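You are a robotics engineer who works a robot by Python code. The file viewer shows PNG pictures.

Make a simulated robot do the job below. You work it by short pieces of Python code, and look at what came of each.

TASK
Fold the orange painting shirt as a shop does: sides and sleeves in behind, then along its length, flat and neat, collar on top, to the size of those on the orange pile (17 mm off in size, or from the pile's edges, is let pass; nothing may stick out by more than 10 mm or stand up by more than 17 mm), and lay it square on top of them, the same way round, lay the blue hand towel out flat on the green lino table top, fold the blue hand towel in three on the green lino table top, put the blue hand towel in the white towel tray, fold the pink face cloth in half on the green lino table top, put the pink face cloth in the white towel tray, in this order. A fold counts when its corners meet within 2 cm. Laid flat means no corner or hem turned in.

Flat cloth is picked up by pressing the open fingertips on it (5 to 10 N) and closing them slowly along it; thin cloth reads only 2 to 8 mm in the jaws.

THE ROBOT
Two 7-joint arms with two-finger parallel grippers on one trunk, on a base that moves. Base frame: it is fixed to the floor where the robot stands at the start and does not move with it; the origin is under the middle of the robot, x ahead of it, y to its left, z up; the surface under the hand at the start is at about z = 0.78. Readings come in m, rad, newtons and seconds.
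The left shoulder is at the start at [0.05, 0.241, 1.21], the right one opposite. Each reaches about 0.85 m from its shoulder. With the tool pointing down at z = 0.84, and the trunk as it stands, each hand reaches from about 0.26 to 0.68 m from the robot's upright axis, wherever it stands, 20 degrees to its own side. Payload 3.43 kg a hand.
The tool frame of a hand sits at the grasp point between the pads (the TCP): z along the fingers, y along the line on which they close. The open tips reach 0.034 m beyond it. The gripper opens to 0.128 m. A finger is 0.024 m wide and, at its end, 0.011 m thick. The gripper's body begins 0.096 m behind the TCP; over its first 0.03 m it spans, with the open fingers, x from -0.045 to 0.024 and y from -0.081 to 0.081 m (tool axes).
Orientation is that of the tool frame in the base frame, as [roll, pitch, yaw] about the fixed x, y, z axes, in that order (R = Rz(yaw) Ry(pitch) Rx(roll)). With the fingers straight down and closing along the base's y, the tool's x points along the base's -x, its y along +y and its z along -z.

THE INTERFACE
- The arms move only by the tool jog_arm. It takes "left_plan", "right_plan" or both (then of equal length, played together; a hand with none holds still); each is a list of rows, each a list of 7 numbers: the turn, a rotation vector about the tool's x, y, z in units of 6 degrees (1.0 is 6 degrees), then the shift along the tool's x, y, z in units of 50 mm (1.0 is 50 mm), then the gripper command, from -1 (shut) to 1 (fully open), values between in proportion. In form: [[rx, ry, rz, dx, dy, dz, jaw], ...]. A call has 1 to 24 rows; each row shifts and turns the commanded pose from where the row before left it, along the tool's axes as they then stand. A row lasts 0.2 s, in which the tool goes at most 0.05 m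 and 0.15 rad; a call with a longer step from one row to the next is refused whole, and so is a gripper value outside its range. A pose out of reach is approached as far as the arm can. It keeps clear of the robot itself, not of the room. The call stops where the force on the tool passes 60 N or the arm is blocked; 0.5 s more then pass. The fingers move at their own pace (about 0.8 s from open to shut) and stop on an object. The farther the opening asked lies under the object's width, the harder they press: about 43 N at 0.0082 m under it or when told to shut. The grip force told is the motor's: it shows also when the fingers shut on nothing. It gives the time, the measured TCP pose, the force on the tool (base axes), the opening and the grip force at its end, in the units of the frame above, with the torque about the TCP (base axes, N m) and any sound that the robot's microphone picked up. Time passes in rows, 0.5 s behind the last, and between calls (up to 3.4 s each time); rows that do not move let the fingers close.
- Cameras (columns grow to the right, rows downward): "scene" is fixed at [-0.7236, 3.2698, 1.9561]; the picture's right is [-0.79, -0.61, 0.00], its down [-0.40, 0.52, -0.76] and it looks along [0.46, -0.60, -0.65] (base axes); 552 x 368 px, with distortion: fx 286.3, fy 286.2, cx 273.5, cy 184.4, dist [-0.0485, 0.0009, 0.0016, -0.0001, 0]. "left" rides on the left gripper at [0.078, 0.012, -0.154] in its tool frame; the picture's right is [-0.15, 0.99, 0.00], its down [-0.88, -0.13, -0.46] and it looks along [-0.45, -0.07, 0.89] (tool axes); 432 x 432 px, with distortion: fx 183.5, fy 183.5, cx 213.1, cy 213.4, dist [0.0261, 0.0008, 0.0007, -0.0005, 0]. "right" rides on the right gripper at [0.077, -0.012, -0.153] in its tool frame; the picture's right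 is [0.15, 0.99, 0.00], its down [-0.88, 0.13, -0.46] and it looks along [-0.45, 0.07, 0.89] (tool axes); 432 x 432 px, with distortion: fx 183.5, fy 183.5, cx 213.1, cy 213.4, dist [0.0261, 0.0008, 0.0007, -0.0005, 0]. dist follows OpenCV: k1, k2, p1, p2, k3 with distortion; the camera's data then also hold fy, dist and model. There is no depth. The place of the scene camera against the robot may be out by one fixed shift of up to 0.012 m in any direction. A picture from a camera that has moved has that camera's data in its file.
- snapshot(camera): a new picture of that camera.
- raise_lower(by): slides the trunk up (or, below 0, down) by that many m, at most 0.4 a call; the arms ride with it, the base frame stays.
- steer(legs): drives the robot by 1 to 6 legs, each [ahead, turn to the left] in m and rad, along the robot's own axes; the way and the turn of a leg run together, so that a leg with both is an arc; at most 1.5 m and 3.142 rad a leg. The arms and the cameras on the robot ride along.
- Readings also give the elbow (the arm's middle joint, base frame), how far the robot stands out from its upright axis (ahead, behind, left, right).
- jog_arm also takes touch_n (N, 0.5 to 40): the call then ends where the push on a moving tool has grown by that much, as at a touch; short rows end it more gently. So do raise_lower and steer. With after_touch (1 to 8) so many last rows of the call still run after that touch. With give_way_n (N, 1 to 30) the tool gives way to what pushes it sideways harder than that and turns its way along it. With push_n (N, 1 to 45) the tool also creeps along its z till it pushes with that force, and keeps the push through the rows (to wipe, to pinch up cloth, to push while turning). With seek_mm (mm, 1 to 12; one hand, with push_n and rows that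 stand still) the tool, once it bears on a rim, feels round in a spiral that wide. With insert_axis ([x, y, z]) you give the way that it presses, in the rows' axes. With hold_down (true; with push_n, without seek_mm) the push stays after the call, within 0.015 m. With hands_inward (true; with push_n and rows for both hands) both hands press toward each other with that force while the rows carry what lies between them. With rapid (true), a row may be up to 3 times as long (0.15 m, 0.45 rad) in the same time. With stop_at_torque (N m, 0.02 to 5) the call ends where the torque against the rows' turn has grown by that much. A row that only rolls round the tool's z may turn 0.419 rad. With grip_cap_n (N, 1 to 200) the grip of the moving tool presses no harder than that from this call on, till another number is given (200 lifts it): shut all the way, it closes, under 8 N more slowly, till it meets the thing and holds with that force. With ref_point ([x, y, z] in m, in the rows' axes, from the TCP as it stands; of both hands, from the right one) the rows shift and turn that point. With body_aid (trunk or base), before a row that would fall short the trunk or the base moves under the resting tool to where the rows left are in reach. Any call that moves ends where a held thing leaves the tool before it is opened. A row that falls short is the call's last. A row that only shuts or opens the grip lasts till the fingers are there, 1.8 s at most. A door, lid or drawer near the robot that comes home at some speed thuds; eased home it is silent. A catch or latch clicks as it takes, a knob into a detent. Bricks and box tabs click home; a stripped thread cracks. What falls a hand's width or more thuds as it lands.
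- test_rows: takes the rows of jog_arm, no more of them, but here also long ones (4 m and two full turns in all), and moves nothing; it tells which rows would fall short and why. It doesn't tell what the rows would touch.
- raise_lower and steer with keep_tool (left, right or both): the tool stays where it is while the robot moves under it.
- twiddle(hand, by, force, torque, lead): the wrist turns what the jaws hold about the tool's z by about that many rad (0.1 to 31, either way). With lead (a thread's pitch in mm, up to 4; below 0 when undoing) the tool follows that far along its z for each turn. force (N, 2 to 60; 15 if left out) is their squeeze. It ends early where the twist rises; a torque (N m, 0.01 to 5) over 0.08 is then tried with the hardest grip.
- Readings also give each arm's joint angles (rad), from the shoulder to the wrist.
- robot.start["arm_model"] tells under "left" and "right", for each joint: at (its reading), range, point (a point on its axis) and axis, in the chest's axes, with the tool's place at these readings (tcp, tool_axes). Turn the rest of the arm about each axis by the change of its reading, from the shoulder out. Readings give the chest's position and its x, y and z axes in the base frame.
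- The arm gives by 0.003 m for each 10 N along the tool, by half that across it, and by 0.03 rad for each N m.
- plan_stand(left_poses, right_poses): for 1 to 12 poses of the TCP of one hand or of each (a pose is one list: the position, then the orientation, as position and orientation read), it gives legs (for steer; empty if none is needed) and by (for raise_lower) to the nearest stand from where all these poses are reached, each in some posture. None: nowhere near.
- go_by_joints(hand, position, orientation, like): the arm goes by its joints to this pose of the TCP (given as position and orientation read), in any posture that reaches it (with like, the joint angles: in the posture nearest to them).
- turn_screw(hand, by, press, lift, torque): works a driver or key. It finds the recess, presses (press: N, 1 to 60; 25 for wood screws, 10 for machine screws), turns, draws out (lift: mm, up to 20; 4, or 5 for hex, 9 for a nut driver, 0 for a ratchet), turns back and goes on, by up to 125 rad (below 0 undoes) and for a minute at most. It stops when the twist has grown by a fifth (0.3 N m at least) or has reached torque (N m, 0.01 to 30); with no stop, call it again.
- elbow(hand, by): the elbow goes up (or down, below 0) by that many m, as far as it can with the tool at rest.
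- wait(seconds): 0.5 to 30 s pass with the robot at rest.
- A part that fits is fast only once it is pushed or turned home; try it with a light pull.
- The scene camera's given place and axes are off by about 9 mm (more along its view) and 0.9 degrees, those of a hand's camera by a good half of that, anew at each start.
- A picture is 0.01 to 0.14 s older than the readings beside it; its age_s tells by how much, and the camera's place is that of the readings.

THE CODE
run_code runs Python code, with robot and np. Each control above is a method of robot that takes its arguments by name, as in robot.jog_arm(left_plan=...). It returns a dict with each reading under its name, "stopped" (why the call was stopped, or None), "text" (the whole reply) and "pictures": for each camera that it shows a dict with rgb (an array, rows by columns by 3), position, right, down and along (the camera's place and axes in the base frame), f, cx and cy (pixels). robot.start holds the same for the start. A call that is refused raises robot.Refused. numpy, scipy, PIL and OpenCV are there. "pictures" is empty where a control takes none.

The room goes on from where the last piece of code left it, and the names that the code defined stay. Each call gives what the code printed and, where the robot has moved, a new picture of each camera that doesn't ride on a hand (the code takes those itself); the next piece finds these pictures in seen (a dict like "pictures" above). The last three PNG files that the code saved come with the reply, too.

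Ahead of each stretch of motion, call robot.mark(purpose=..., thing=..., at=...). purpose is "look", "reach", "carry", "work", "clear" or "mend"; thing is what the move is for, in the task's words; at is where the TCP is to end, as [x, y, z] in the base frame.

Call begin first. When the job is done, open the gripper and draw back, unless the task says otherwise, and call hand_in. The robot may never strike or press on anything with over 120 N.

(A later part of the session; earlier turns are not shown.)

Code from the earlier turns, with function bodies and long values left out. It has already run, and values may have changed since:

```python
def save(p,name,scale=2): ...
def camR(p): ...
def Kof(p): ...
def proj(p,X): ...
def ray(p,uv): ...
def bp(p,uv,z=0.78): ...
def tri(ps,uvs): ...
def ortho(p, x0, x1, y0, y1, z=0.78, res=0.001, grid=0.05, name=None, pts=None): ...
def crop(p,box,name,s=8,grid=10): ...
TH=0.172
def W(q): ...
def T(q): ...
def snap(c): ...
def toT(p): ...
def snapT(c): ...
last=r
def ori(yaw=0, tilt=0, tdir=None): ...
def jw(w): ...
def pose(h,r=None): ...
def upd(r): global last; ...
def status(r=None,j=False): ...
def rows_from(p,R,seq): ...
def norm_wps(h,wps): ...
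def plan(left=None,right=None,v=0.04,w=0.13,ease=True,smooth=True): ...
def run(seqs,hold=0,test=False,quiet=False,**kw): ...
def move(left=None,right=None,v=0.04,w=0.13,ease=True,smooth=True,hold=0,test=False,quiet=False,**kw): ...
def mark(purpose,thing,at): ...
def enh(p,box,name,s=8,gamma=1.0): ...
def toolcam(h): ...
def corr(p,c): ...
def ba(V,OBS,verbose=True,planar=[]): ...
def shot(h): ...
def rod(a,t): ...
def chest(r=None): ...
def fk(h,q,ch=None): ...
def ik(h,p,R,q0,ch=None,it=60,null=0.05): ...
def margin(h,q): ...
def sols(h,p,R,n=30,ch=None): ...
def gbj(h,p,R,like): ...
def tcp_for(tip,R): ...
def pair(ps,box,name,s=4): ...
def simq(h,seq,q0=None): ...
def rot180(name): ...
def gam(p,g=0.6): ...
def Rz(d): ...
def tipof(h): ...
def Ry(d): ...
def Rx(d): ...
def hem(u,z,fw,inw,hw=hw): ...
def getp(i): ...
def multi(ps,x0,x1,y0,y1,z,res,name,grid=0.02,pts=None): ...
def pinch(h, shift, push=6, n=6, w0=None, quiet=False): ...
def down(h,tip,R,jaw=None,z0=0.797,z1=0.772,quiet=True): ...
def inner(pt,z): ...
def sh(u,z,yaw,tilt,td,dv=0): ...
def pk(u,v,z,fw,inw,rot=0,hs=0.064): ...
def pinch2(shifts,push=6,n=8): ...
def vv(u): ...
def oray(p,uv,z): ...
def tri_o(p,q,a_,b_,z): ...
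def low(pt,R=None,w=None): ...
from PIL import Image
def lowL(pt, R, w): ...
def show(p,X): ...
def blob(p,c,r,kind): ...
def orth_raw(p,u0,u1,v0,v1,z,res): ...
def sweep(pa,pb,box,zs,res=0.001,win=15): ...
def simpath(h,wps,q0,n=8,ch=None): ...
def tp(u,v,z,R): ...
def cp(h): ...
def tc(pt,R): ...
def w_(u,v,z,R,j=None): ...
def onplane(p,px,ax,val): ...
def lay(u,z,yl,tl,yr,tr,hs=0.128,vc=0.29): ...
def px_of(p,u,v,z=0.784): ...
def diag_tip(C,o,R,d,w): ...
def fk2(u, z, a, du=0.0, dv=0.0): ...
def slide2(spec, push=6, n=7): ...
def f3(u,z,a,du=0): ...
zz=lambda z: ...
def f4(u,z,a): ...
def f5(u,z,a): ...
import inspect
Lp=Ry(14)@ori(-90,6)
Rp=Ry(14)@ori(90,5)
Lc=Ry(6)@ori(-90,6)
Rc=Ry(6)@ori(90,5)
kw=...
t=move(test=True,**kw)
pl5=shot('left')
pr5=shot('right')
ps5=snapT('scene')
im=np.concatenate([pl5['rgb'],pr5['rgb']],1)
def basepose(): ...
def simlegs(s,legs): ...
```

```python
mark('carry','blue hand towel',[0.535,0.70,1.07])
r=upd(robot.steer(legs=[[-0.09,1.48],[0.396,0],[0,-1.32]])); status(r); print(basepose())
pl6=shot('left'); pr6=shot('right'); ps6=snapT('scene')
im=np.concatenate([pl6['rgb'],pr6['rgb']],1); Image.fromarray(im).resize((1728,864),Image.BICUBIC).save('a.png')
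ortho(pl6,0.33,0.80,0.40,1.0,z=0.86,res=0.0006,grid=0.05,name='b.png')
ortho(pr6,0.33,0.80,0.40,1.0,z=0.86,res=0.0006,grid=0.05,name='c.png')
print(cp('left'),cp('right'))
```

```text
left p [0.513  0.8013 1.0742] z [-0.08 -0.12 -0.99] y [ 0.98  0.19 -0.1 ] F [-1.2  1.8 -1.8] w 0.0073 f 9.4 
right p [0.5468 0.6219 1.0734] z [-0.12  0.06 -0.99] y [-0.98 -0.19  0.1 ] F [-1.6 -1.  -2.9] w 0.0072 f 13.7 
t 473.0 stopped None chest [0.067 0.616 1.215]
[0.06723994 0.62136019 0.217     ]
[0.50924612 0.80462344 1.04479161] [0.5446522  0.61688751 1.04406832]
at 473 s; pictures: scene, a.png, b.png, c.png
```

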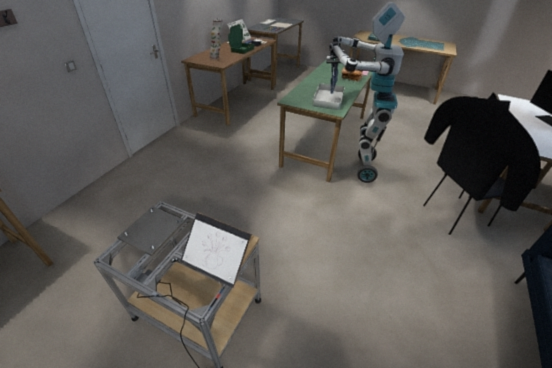

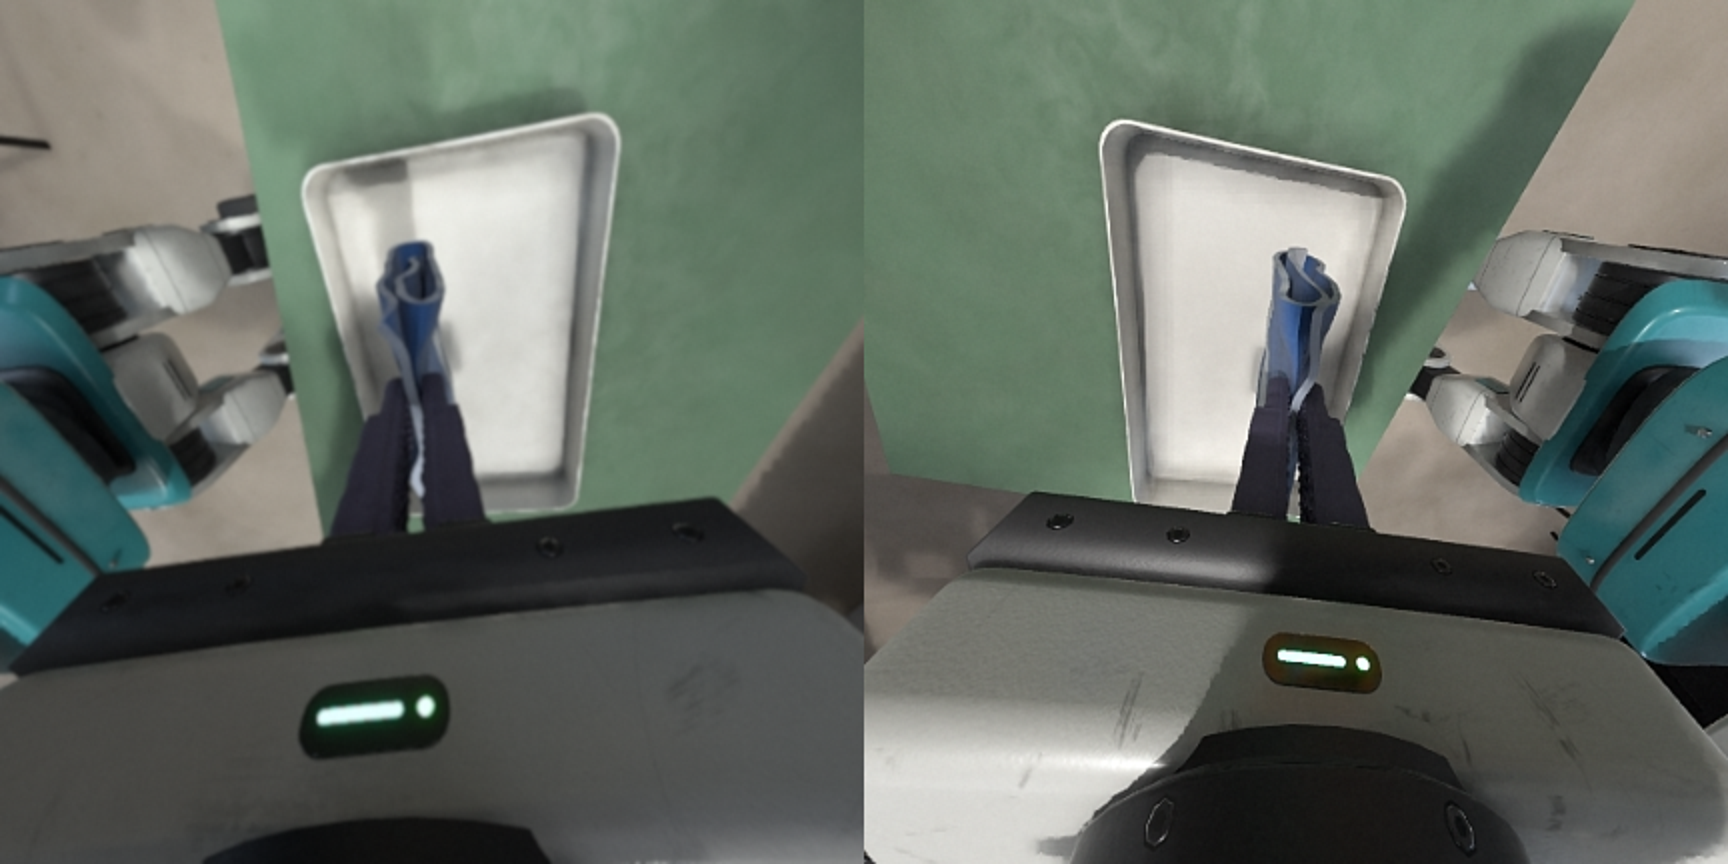

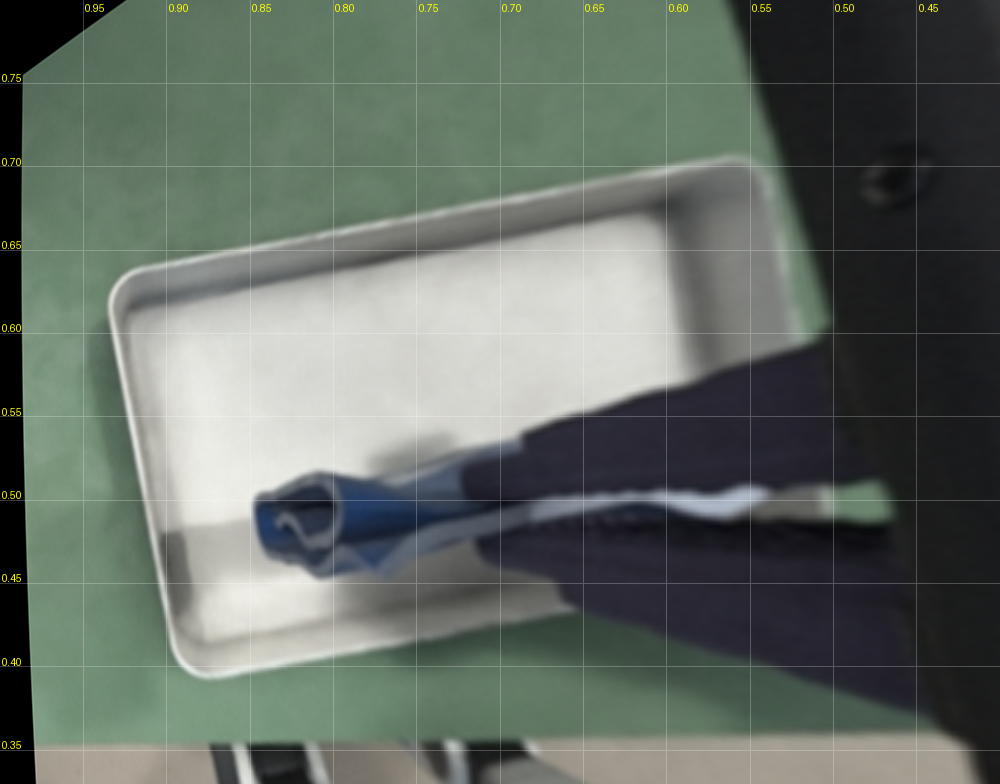

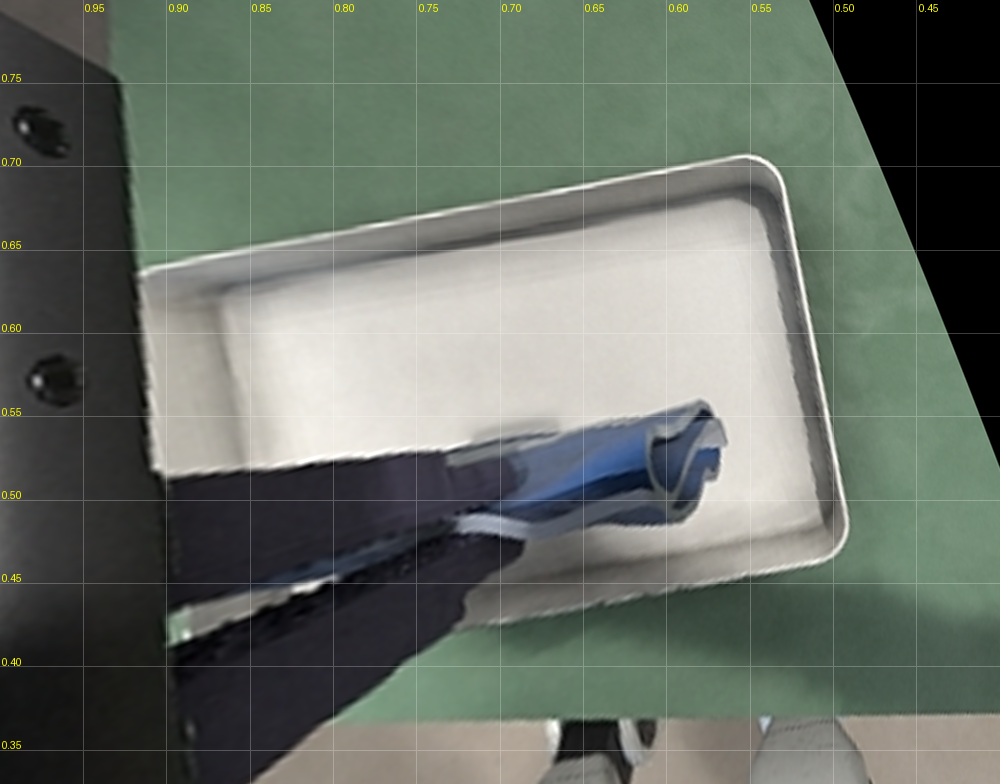

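```python
TC=np.array([0.5495,0.7125]); TA=10.3
ea=np.array([np.cos(np.radians(TA)),np.sin(np.radians(TA))]); eb=np.array([-ea[1],ea[0]])
def tw(a,b,z,R,j=None):
    q=TC+a*ea+b*eb; return w_(q[0],q[1],z,Rz(TA)@R,j)
def tab(p): d=np.asarray(p)[:2]-TC; return np.array([d@ea,d@eb,p[2]]).round(4)
print(tab(cp('left')),tab(cp('right')))
BL,BR=0.096,-0.0955
L6=Ry(6)@ori(-90,6); R6=Ry(6)@ori(90,5)
mark('carry','blue hand towel',tw(0.043,BL,0.80,Lp)[0])
kw=dict(left=[tw(-0.076,BL,1.02,L6)],right=[tw(-0.076,BR,1.02,R6)],v=0.015)
t=move(test=True,**kw)
if 'short' not in t['text']:
    r=move(**kw)
    r=upd(robot.raise_lower(by=-0.08)); status(r)
print(tab(cp('left')),tab(cp('right')))
pl7=shot('left'); pr7=shot('right')
im=np.concatenate([pl7['rgb'][40:300,60:330],pr7['rgb'][40:300,100:370]],1); Image.fromarray(im).resize((1890,910),Image.BICUBIC).save('a.png')
```

```text
[-0.0231  0.0978  1.0448] [-0.0219 -0.0932  1.0441]
TEST 5 every row is in reach
left p [0.4616 0.7897 1.0498] z [-0.09 -0.12 -0.99] y [ 0.98  0.18 -0.11] F [-1.6  0.7 -0.4] w 0.0074 f 9.0 
right p [0.4937 0.6094 1.049 ] z [-0.12  0.06 -0.99] y [-0.98 -0.18  0.1 ] F [ 0.3 -0.7 -1.3] w 0.0072 f 14.4 
t 474.8 stopped None chest [0.067 0.616 1.215]
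  | left joints allow a turn about the tool's z of: [2.618, -3.84] | right joints allow a turn about the tool's z of: [3.316, -2.618]
left p [0.4613 0.7902 0.9698] z [-0.09 -0.12 -0.99] y [ 0.98  0.18 -0.11] F [-1.6  1.6 -0.1] w 0.0074 f 9.6 
right p [0.4942 0.6093 0.9696] z [-0.12  0.06 -0.99] y [-0.98 -0.18  0.1 ] F [-1.8 -1.4 -0.8] w 0.0072 f 13.7 
t 476.6 stopped None chest [0.067 0.616 1.138]
[-0.0761  0.0962  0.9404] [-0.076  -0.0962  0.9403]
at 477 s; pictures: scene, a.png
```

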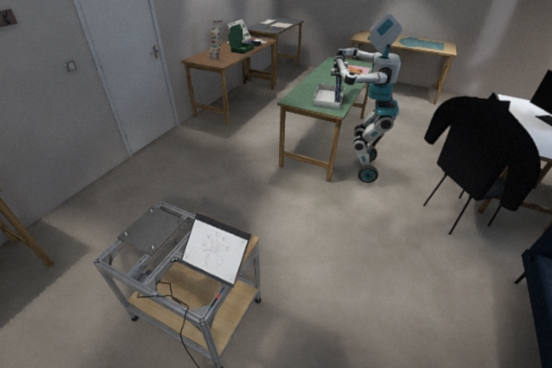

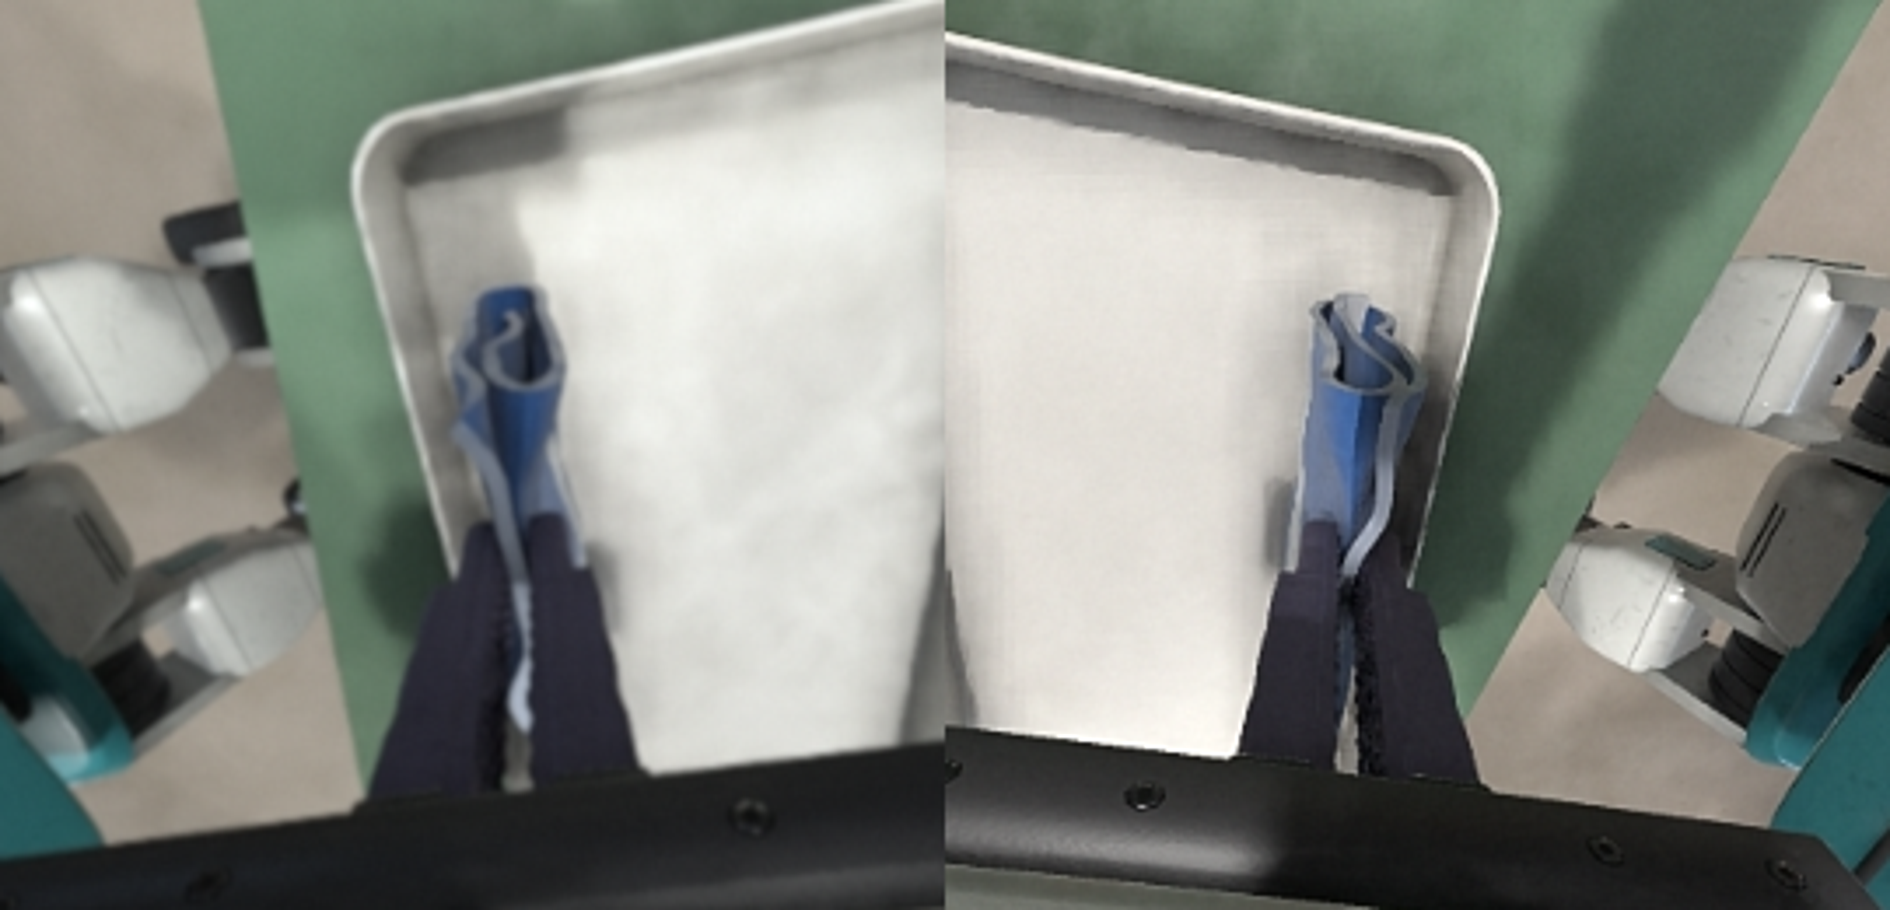

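```python
def LR(l): return Ry(l)@ori(-90,6), Ry(l)@ori(90,5)
pth=[(-0.072,0.922,6),(-0.056,0.906,8),(-0.023,0.883,11),(0.010,0.851,13),(0.033,0.822,14),(0.044,0.807,14)]
kw=dict(left=[tw(a,BL,z,LR(l)[0]) for a,z,l in pth],right=[tw(a,BR,z,LR(l)[1]) for a,z,l in pth],v=0.014)
t=move(test=True,**kw)
if 'short' not in t['text']:
    r=move(**kw)
print(tab(cp('left')),tab(cp('right')))
pl8=shot('left'); pr8=shot('right')
im=np.concatenate([pl8['rgb'][100:280,60:300],pr8['rgb'][100:280,130:370]],1); Image.fromarray(im).resize((1920,720),Image.BICUBIC).save('a.png')
```

```text
TEST 15 every row is in reach
left p [0.583  0.812  0.8366] z [-0.21 -0.15 -0.97] y [ 0.96  0.17 -0.24] F [0.3 1.  0.4] w 0.0073 f 9.1 
right p [0.6151 0.6327 0.8352] z [-0.25  0.04 -0.97] y [-0.95 -0.18  0.24] F [-2.5  0.4  1. ] w 0.0072 f 13.6 
t 480.2 stopped None chest [0.067 0.616 1.138]
  | left joints allow a turn about the tool's z of: [1.92, -3.84] | right joints allow a turn about the tool's z of: [3.84, -2.094]
[0.0437 0.0957 0.8079] [ 0.0431 -0.0947  0.8066]
at 480 s; pictures: scene, a.png
```

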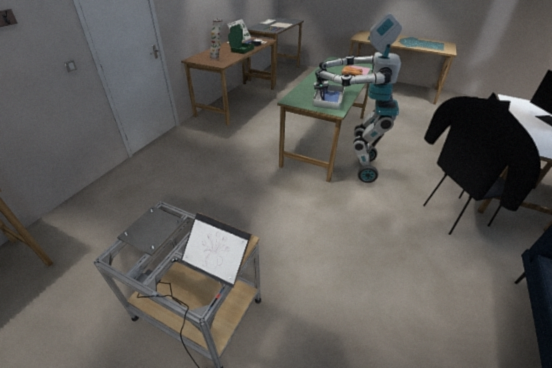

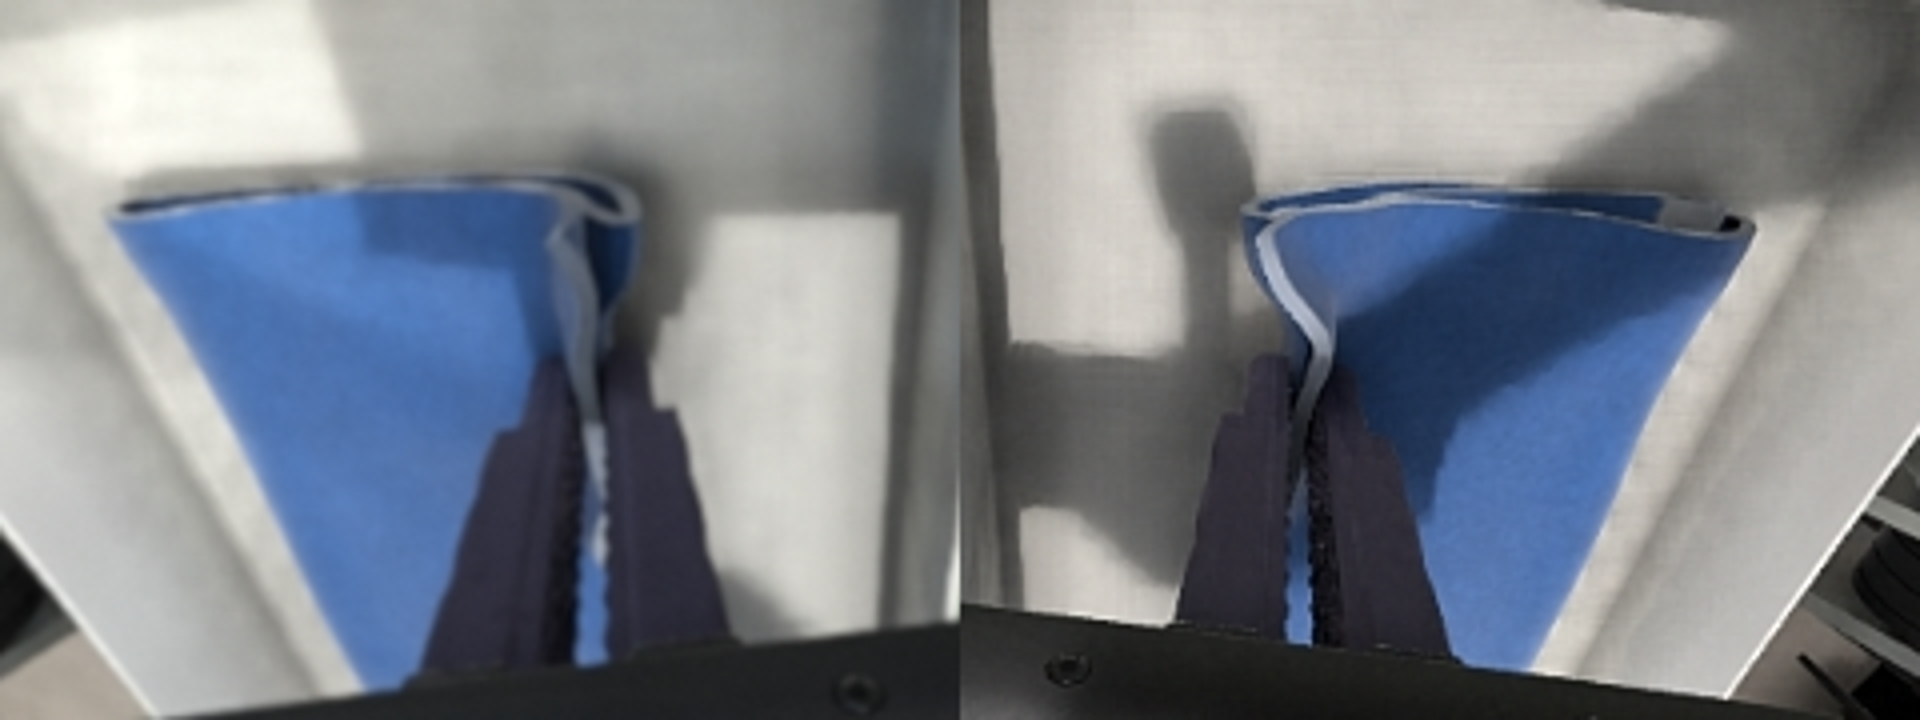

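```python
mark('clear','blue hand towel',tw(0.058,BL,0.885,Lp)[0])
j=jw(0.042)
r=move(left=[tw(0.052,BL,0.807,Lp,j)],right=[tw(0.052,BR,0.807,Rp,j)],v=0.003,hold=1,ease=False)
r=move(left=[tw(0.060,BL,0.835,Lp,j),tw(0.058,BL,0.885,LR(10)[0],j)],right=[tw(0.060,BR,0.835,Rp,j),tw(0.058,BR,0.885,LR(10)[1],j)],v=0.018)
pl9=shot('left'); pr9=shot('right')
im=np.concatenate([pl9['rgb'][100:280,80:300],pr9['rgb'][100:280,130:350]],1); Image.fromarray(im).resize((1760,720),Image.BICUBIC).save('a.png')
def toTray(p):
    q=dict(p); Rt=Rz(TA); q['position']=Rt.T@(np.asarray(p['position'])-np.array([TC[0],TC[1],0]))
    for k in ('right','down','along'): q[k]=Rt.T@np.asarray(p[k])
    return q
ortho(toTray(pl9),-0.14,0.14,-0.05,0.22,z=0.80,res=0.0003,grid=0.02,name='b.png')
ortho(toTray(pr9),-0.14,0.14,-0.22,0.05,z=0.80,res=0.0003,grid=0.02,name='c.png')
```

```text
left p [0.5917 0.8135 0.8345] z [-0.22 -0.14 -0.96] y [ 0.95  0.18 -0.24] F [ 0.1  1.8 -2.5] w 0.0423 f 0.0 
right p [0.6246 0.6338 0.8355] z [-0.25  0.04 -0.97] y [-0.95 -0.18  0.24] F [-2.   0.9  0.1] w 0.0421 f 0.0 
t 481.4 stopped None chest [0.067 0.616 1.138]
  | left joints allow a turn about the tool's z of: [1.92, -4.014] | right joints allow a turn about the tool's z of: [3.84, -2.094]
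left p [0.5953 0.8148 0.914 ] z [-0.15 -0.13 -0.98] y [ 0.97  0.18 -0.18] F [-2.3  2.4 -0.9] w 0.0423 f 0.0 
right p [0.6282 0.6343 0.9141] z [-0.19  0.06 -0.98] y [-0.97 -0.18  0.18] F [-2.3  0.1 -1.5] w 0.0421 f 0.1 
t 483.1 stopped None chest [0.067 0.616 1.136]
  | left joints allow a turn about the tool's z of: [2.094, -3.84] | right joints allow a turn about the tool's z of: [3.84, -2.094]
at 483 s; pictures: scene, a.png, b.png, c.png
```

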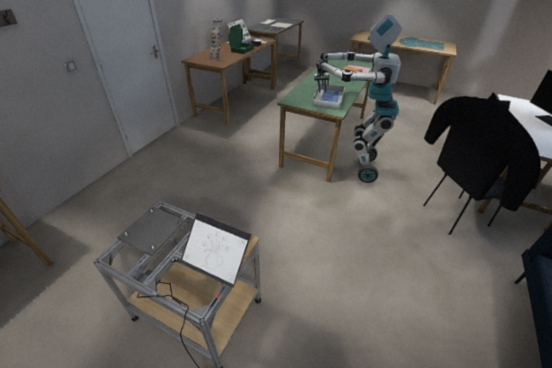

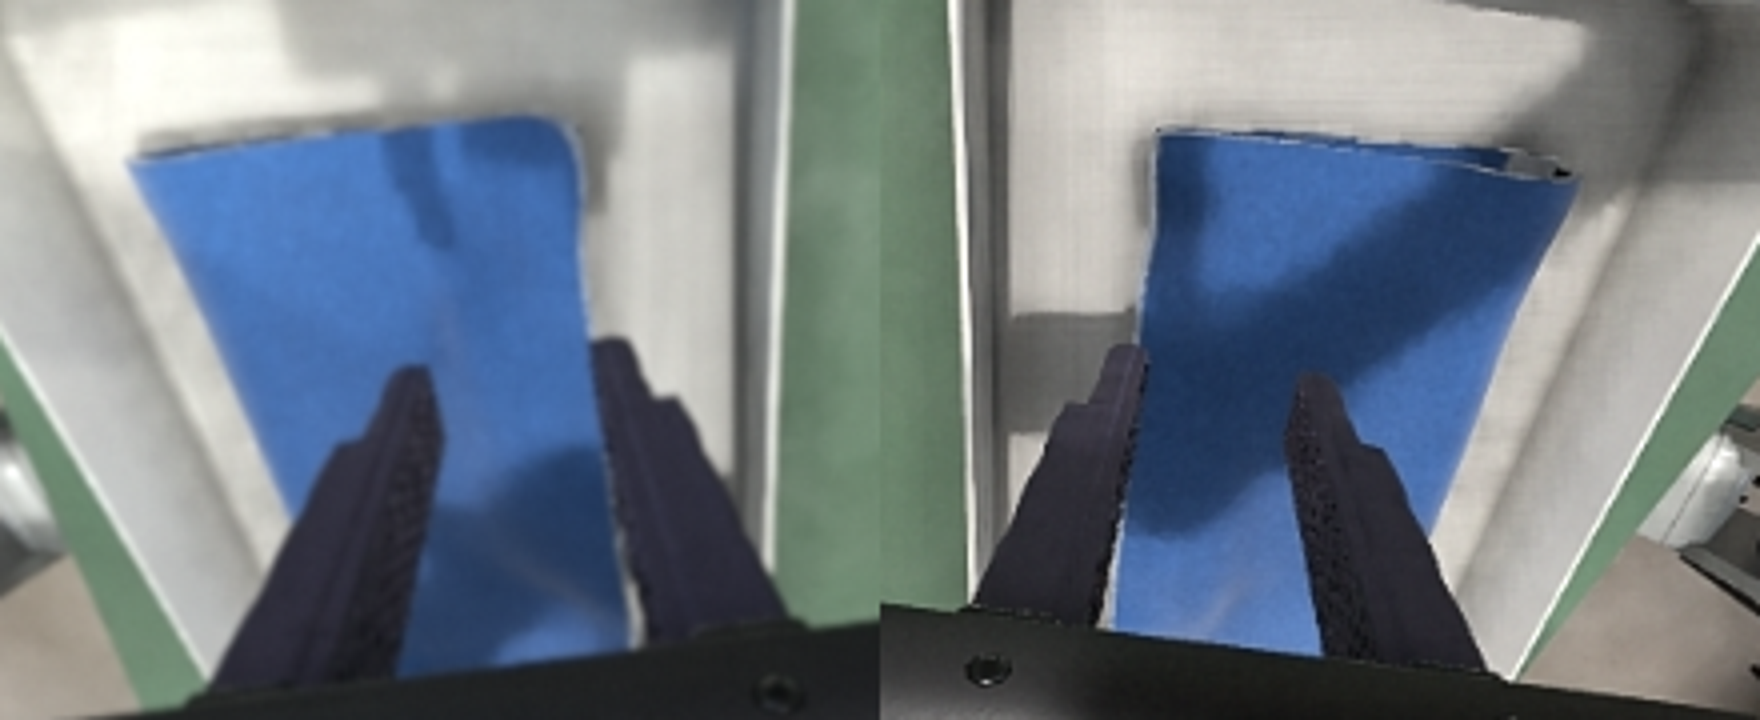

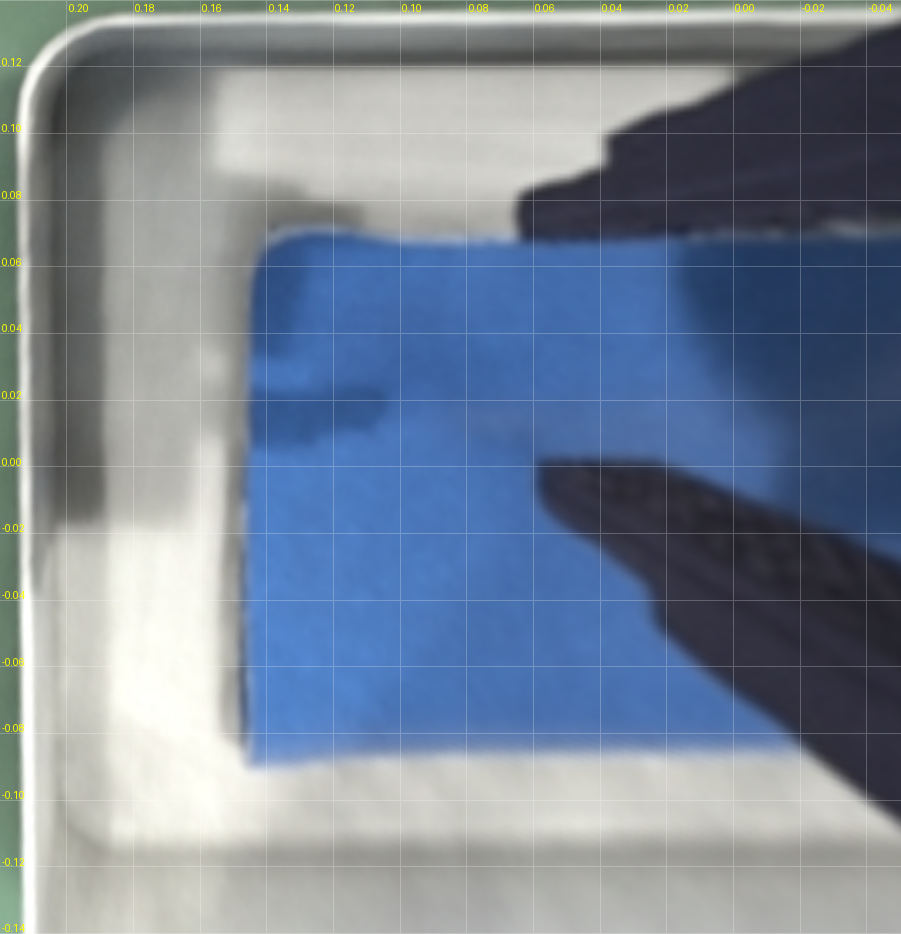

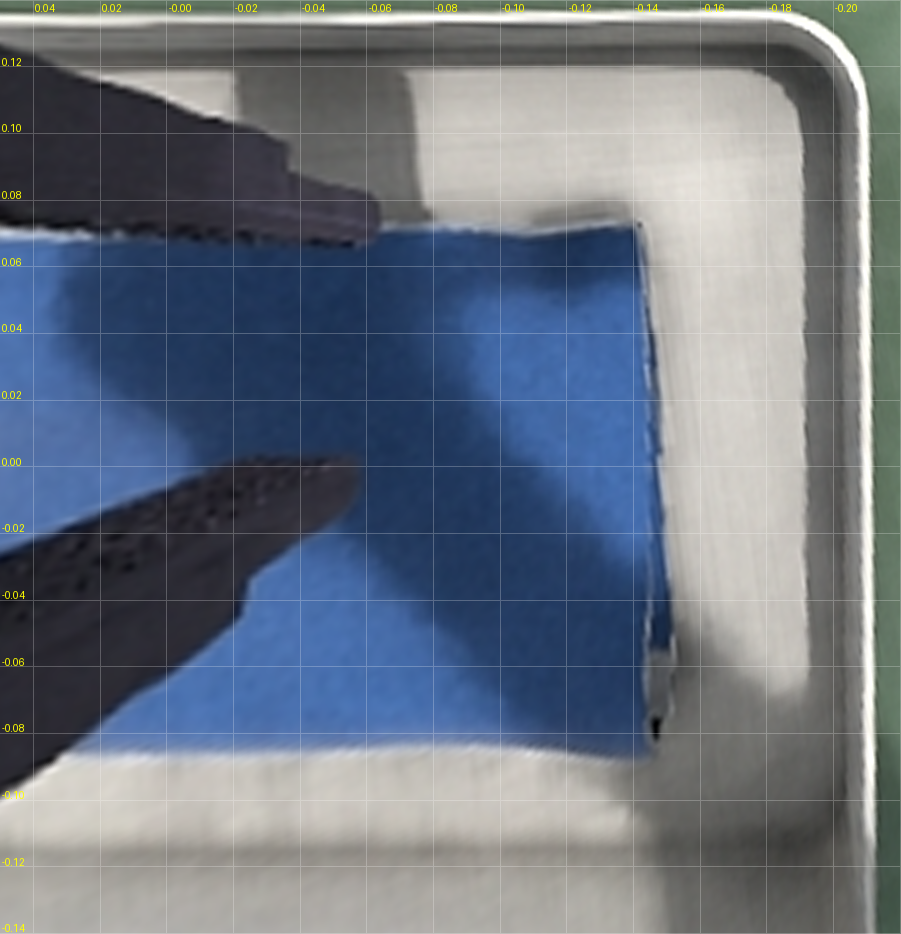

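```python
ps9=snapT('scene')
for px,z in (((352,38),0.76),((400,46),0.76),((455,54),0.76),((436,102),0.0)):
    print('back table',px,bp(ps9,px,z))
mark('reach','pink face cloth',[0.39,-0.19,0.82])
r=upd(robot.raise_lower(by=0.075)); status(r)
b=basepose(); tgt=np.array([0.075,-0.29])
hd=np.arctan2(tgt[1]-b[1],tgt[0]-b[0]); print(b,hd)
r=upd(robot.steer(legs=[[0,float(hd-b[2])],[0.45,0]])); status(r); print(basepose())
```

```text
back table (352, 38) [[ 1.08537181 -1.80433993  0.76      ]]
back table (400, 46) [[ 0.29855973 -1.72227258  0.76      ]]
back table (455, 54) [[-0.49056181 -1.7428298   0.76      ]]
back table (436, 102) [[-0.47246581 -1.73367833  0.        ]]
left p [0.5955 0.8152 0.9879] z [-0.15 -0.13 -0.98] y [ 0.97  0.18 -0.18] F [-2.   0.4 -1.5] w 0.0423 f 0.1 
right p [0.6283 0.6339 0.9884] z [-0.19  0.06 -0.98] y [-0.97 -0.18  0.18] F [-0.9 -1.5 -0.1] w 0.0421 f 0.0 
t 484.5 stopped None chest [0.068 0.616 1.208]
[0.06723994 0.62136019 0.217     ] -1.5622817169656384
left p [ 0.1423 -0.3991  0.9882] z [-0.1   0.18 -0.98] y [-0.05 -0.98 -0.18] F [ 0.6  0.9 -0.2] w 0.0423 f 0.0 
right p [-0.0407 -0.3909  0.9878] z [ 0.09  0.18 -0.98] y [0.05 0.98 0.18] F [0.3 0.7 0.1] w 0.0421 f 0.0 
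t 491.4 stopped None chest [0.065 0.159 1.208]
[ 0.06561944  0.15688394 -1.573     ]
at 491 s; pictures: scene
```

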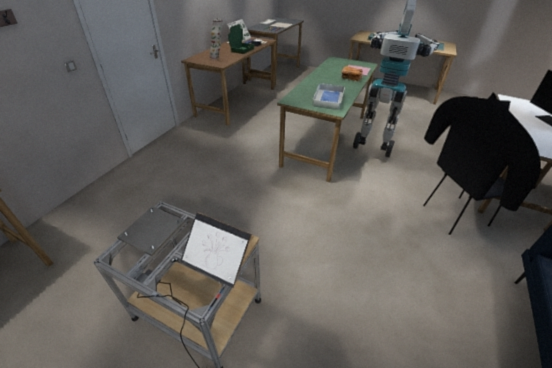

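```python
legs=[[0.425,0],[0.036,1.60]]
simlegs(basepose(),legs)
r=upd(robot.steer(legs=legs)); status(r); print(basepose())
pl10=shot('left'); pr10=shot('right')
im=np.concatenate([pl10['rgb'],pr10['rgb']],1); Image.fromarray(im).resize((1728,864),Image.BICUBIC).save('a.png')
ortho(pl10,0.31,0.70,-0.48,-0.06,z=0.783,res=0.0005,grid=0.02,name='b.png')
ortho(pr10,0.31,0.70,-0.48,-0.06,z=0.783,res=0.0005,grid=0.02,name='c.png')
print(cp('left'),cp('right'))
```

```text
[ 0.065 -0.268 -1.573]
    [ 0.088 -0.291  0.027]
left p [ 0.6391 -0.1816  0.989 ] z [-0.17 -0.11 -0.98] y [ 0.98  0.02 -0.18] F [-0.8 -0.6 -0.1] w 0.0423 f 0.1 
right p [ 0.6435 -0.3649  0.9884] z [-0.18  0.08 -0.98] y [-0.98 -0.02  0.18] F [-1.5  0.1  0. ] w 0.0421 f 0.1 
t 498.1 stopped None chest [ 0.087 -0.296  1.208]
[ 0.08446345 -0.29612569  0.061     ]
[ 0.63378858 -0.17777885  0.95987967] [ 0.63842681 -0.36952291  0.95936945]
at 498 s; pictures: scene, a.png, b.png, c.png
```

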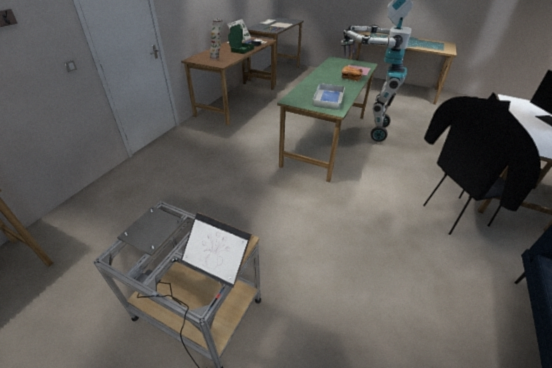

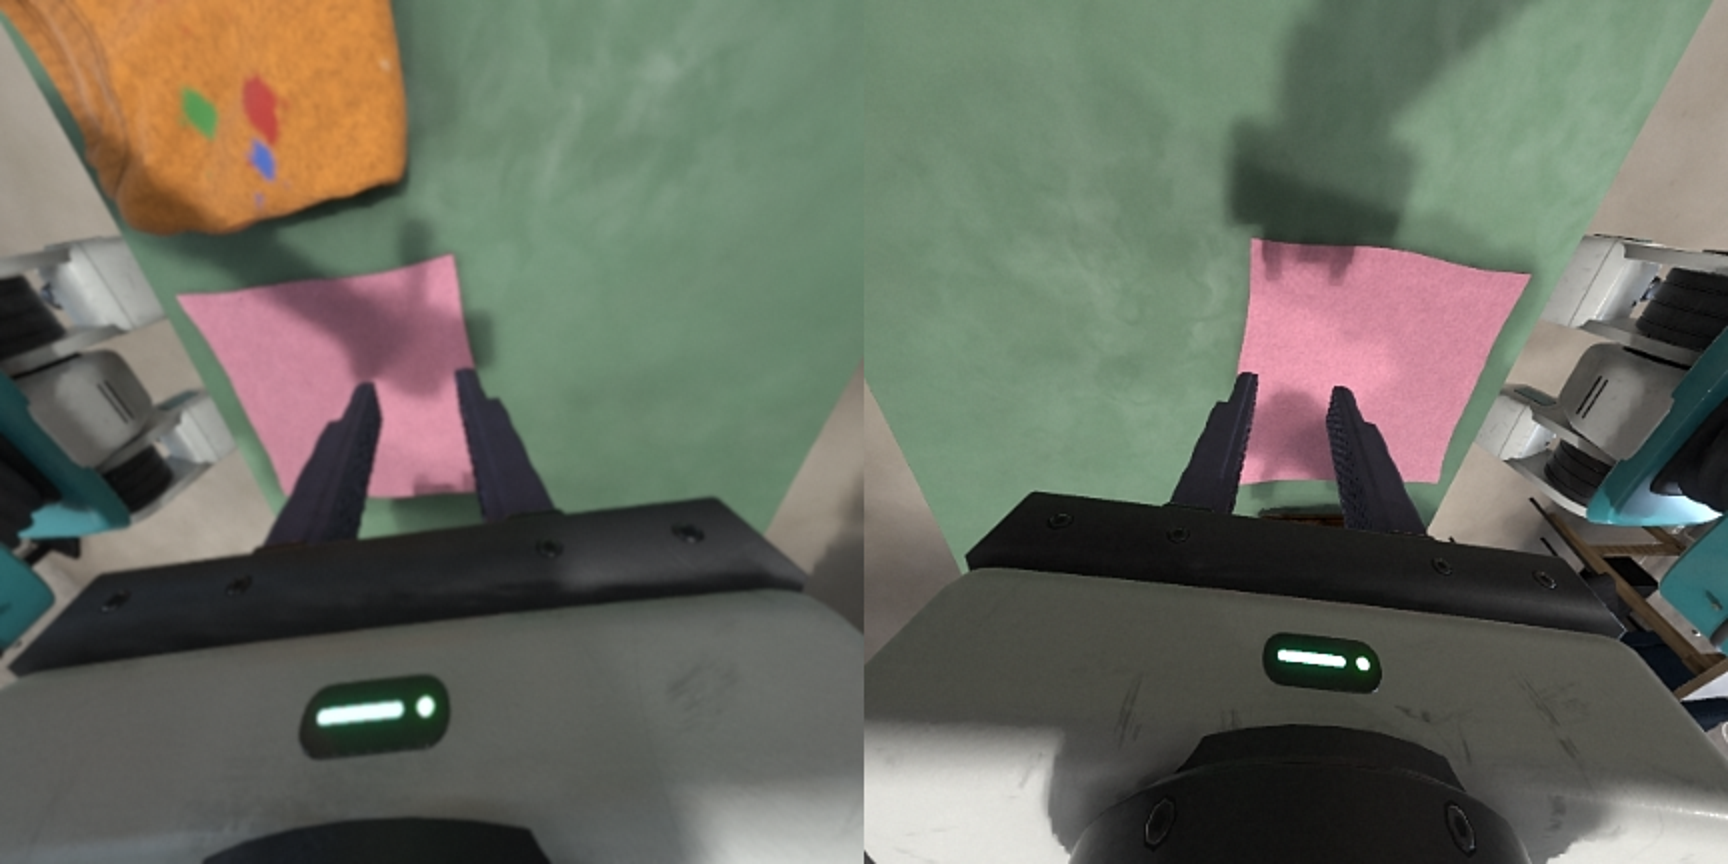

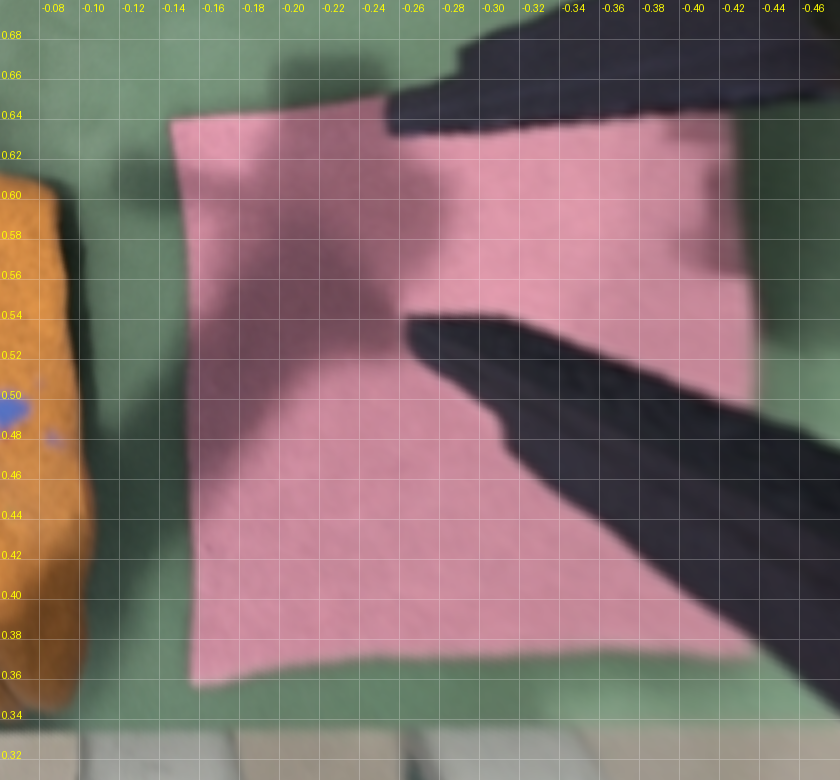

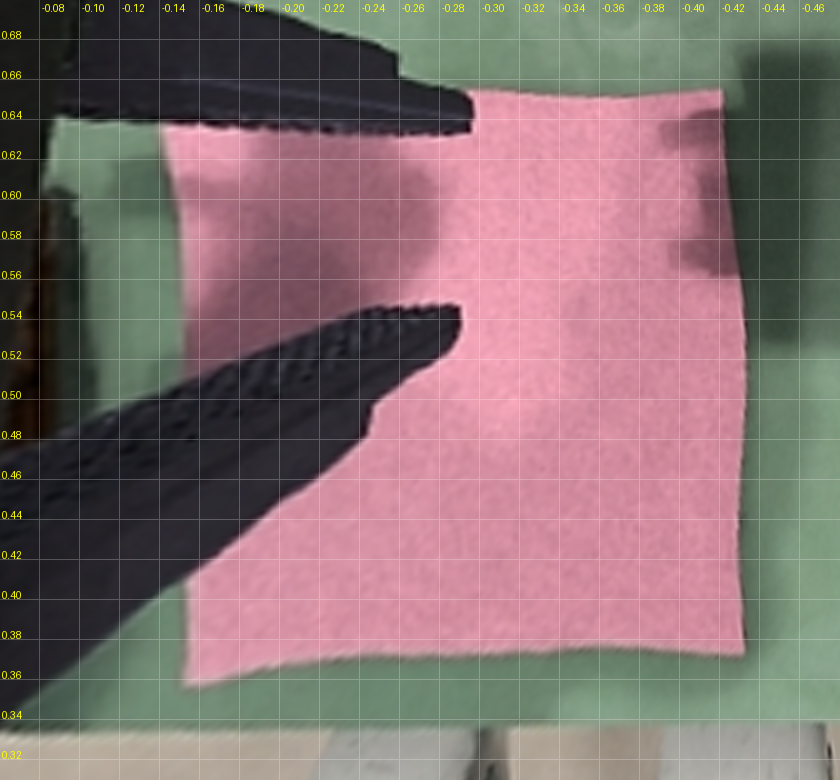

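```python
Ln=Rz(3)@Ry(-2)@ori(-90,6); Rn=Rz(3)@Ry(-2)@ori(90,5)
j=jw(0.036)
PL=np.array([0.3645+0.008,-0.187]); PR=np.array([0.374+0.008,-0.401])
mark('reach','pink face cloth',tc([PL[0],PL[1],0.787],Ln))
kw=dict(left=[w_(0.44,-0.19,0.87,Ln,j),w_(PL[0],PL[1],0.799,Ln,j)],right=[w_(0.45,-0.395,0.87,Rn,j),w_(PR[0],PR[1],0.799,Rn,j)],v=0.04)
t=move(test=True,**kw)
if 'short' not in t['text']:
    r=move(**kw)
print(cp('left'),cp('right'))
pl11=shot('left'); pr11=shot('right')
im=np.concatenate([pl11['rgb'],pr11['rgb']],1); Image.fromarray(im).resize((1728,864),Image.BICUBIC).save('a.png')
ortho(pl11,0.31,0.70,-0.30,-0.08,z=0.783,res=0.0004,grid=0.02,name='b.png')
ortho(pr11,0.31,0.70,-0.48,-0.28,z=0.783,res=0.0004,grid=0.02,name='c.png')
```

```text
TEST 9 every row is in reach
left p [ 0.3709 -0.1907  0.8287] z [ 0.04 -0.11 -0.99] y [1.   0.05 0.03] F [-1.5 -1.5 -0.5] w 0.0363 f 0.1 
right p [ 0.38   -0.3958  0.8285] z [ 0.03  0.09 -1.  ] y [-1.   -0.05 -0.03] F [-0.1 -0.9  1.3] w 0.0361 f 0.1 
t 500.5 stopped None chest [ 0.087 -0.295  1.208]
  | left joints allow a turn about the tool's z of: [3.491, -3.491] | right joints allow a turn about the tool's z of: [3.491, -3.491]
[ 0.37175913 -0.18682308  0.79913168] [ 0.38113634 -0.40016852  0.79901587]
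at 500 s; pictures: scene, a.png, b.png, c.png
```

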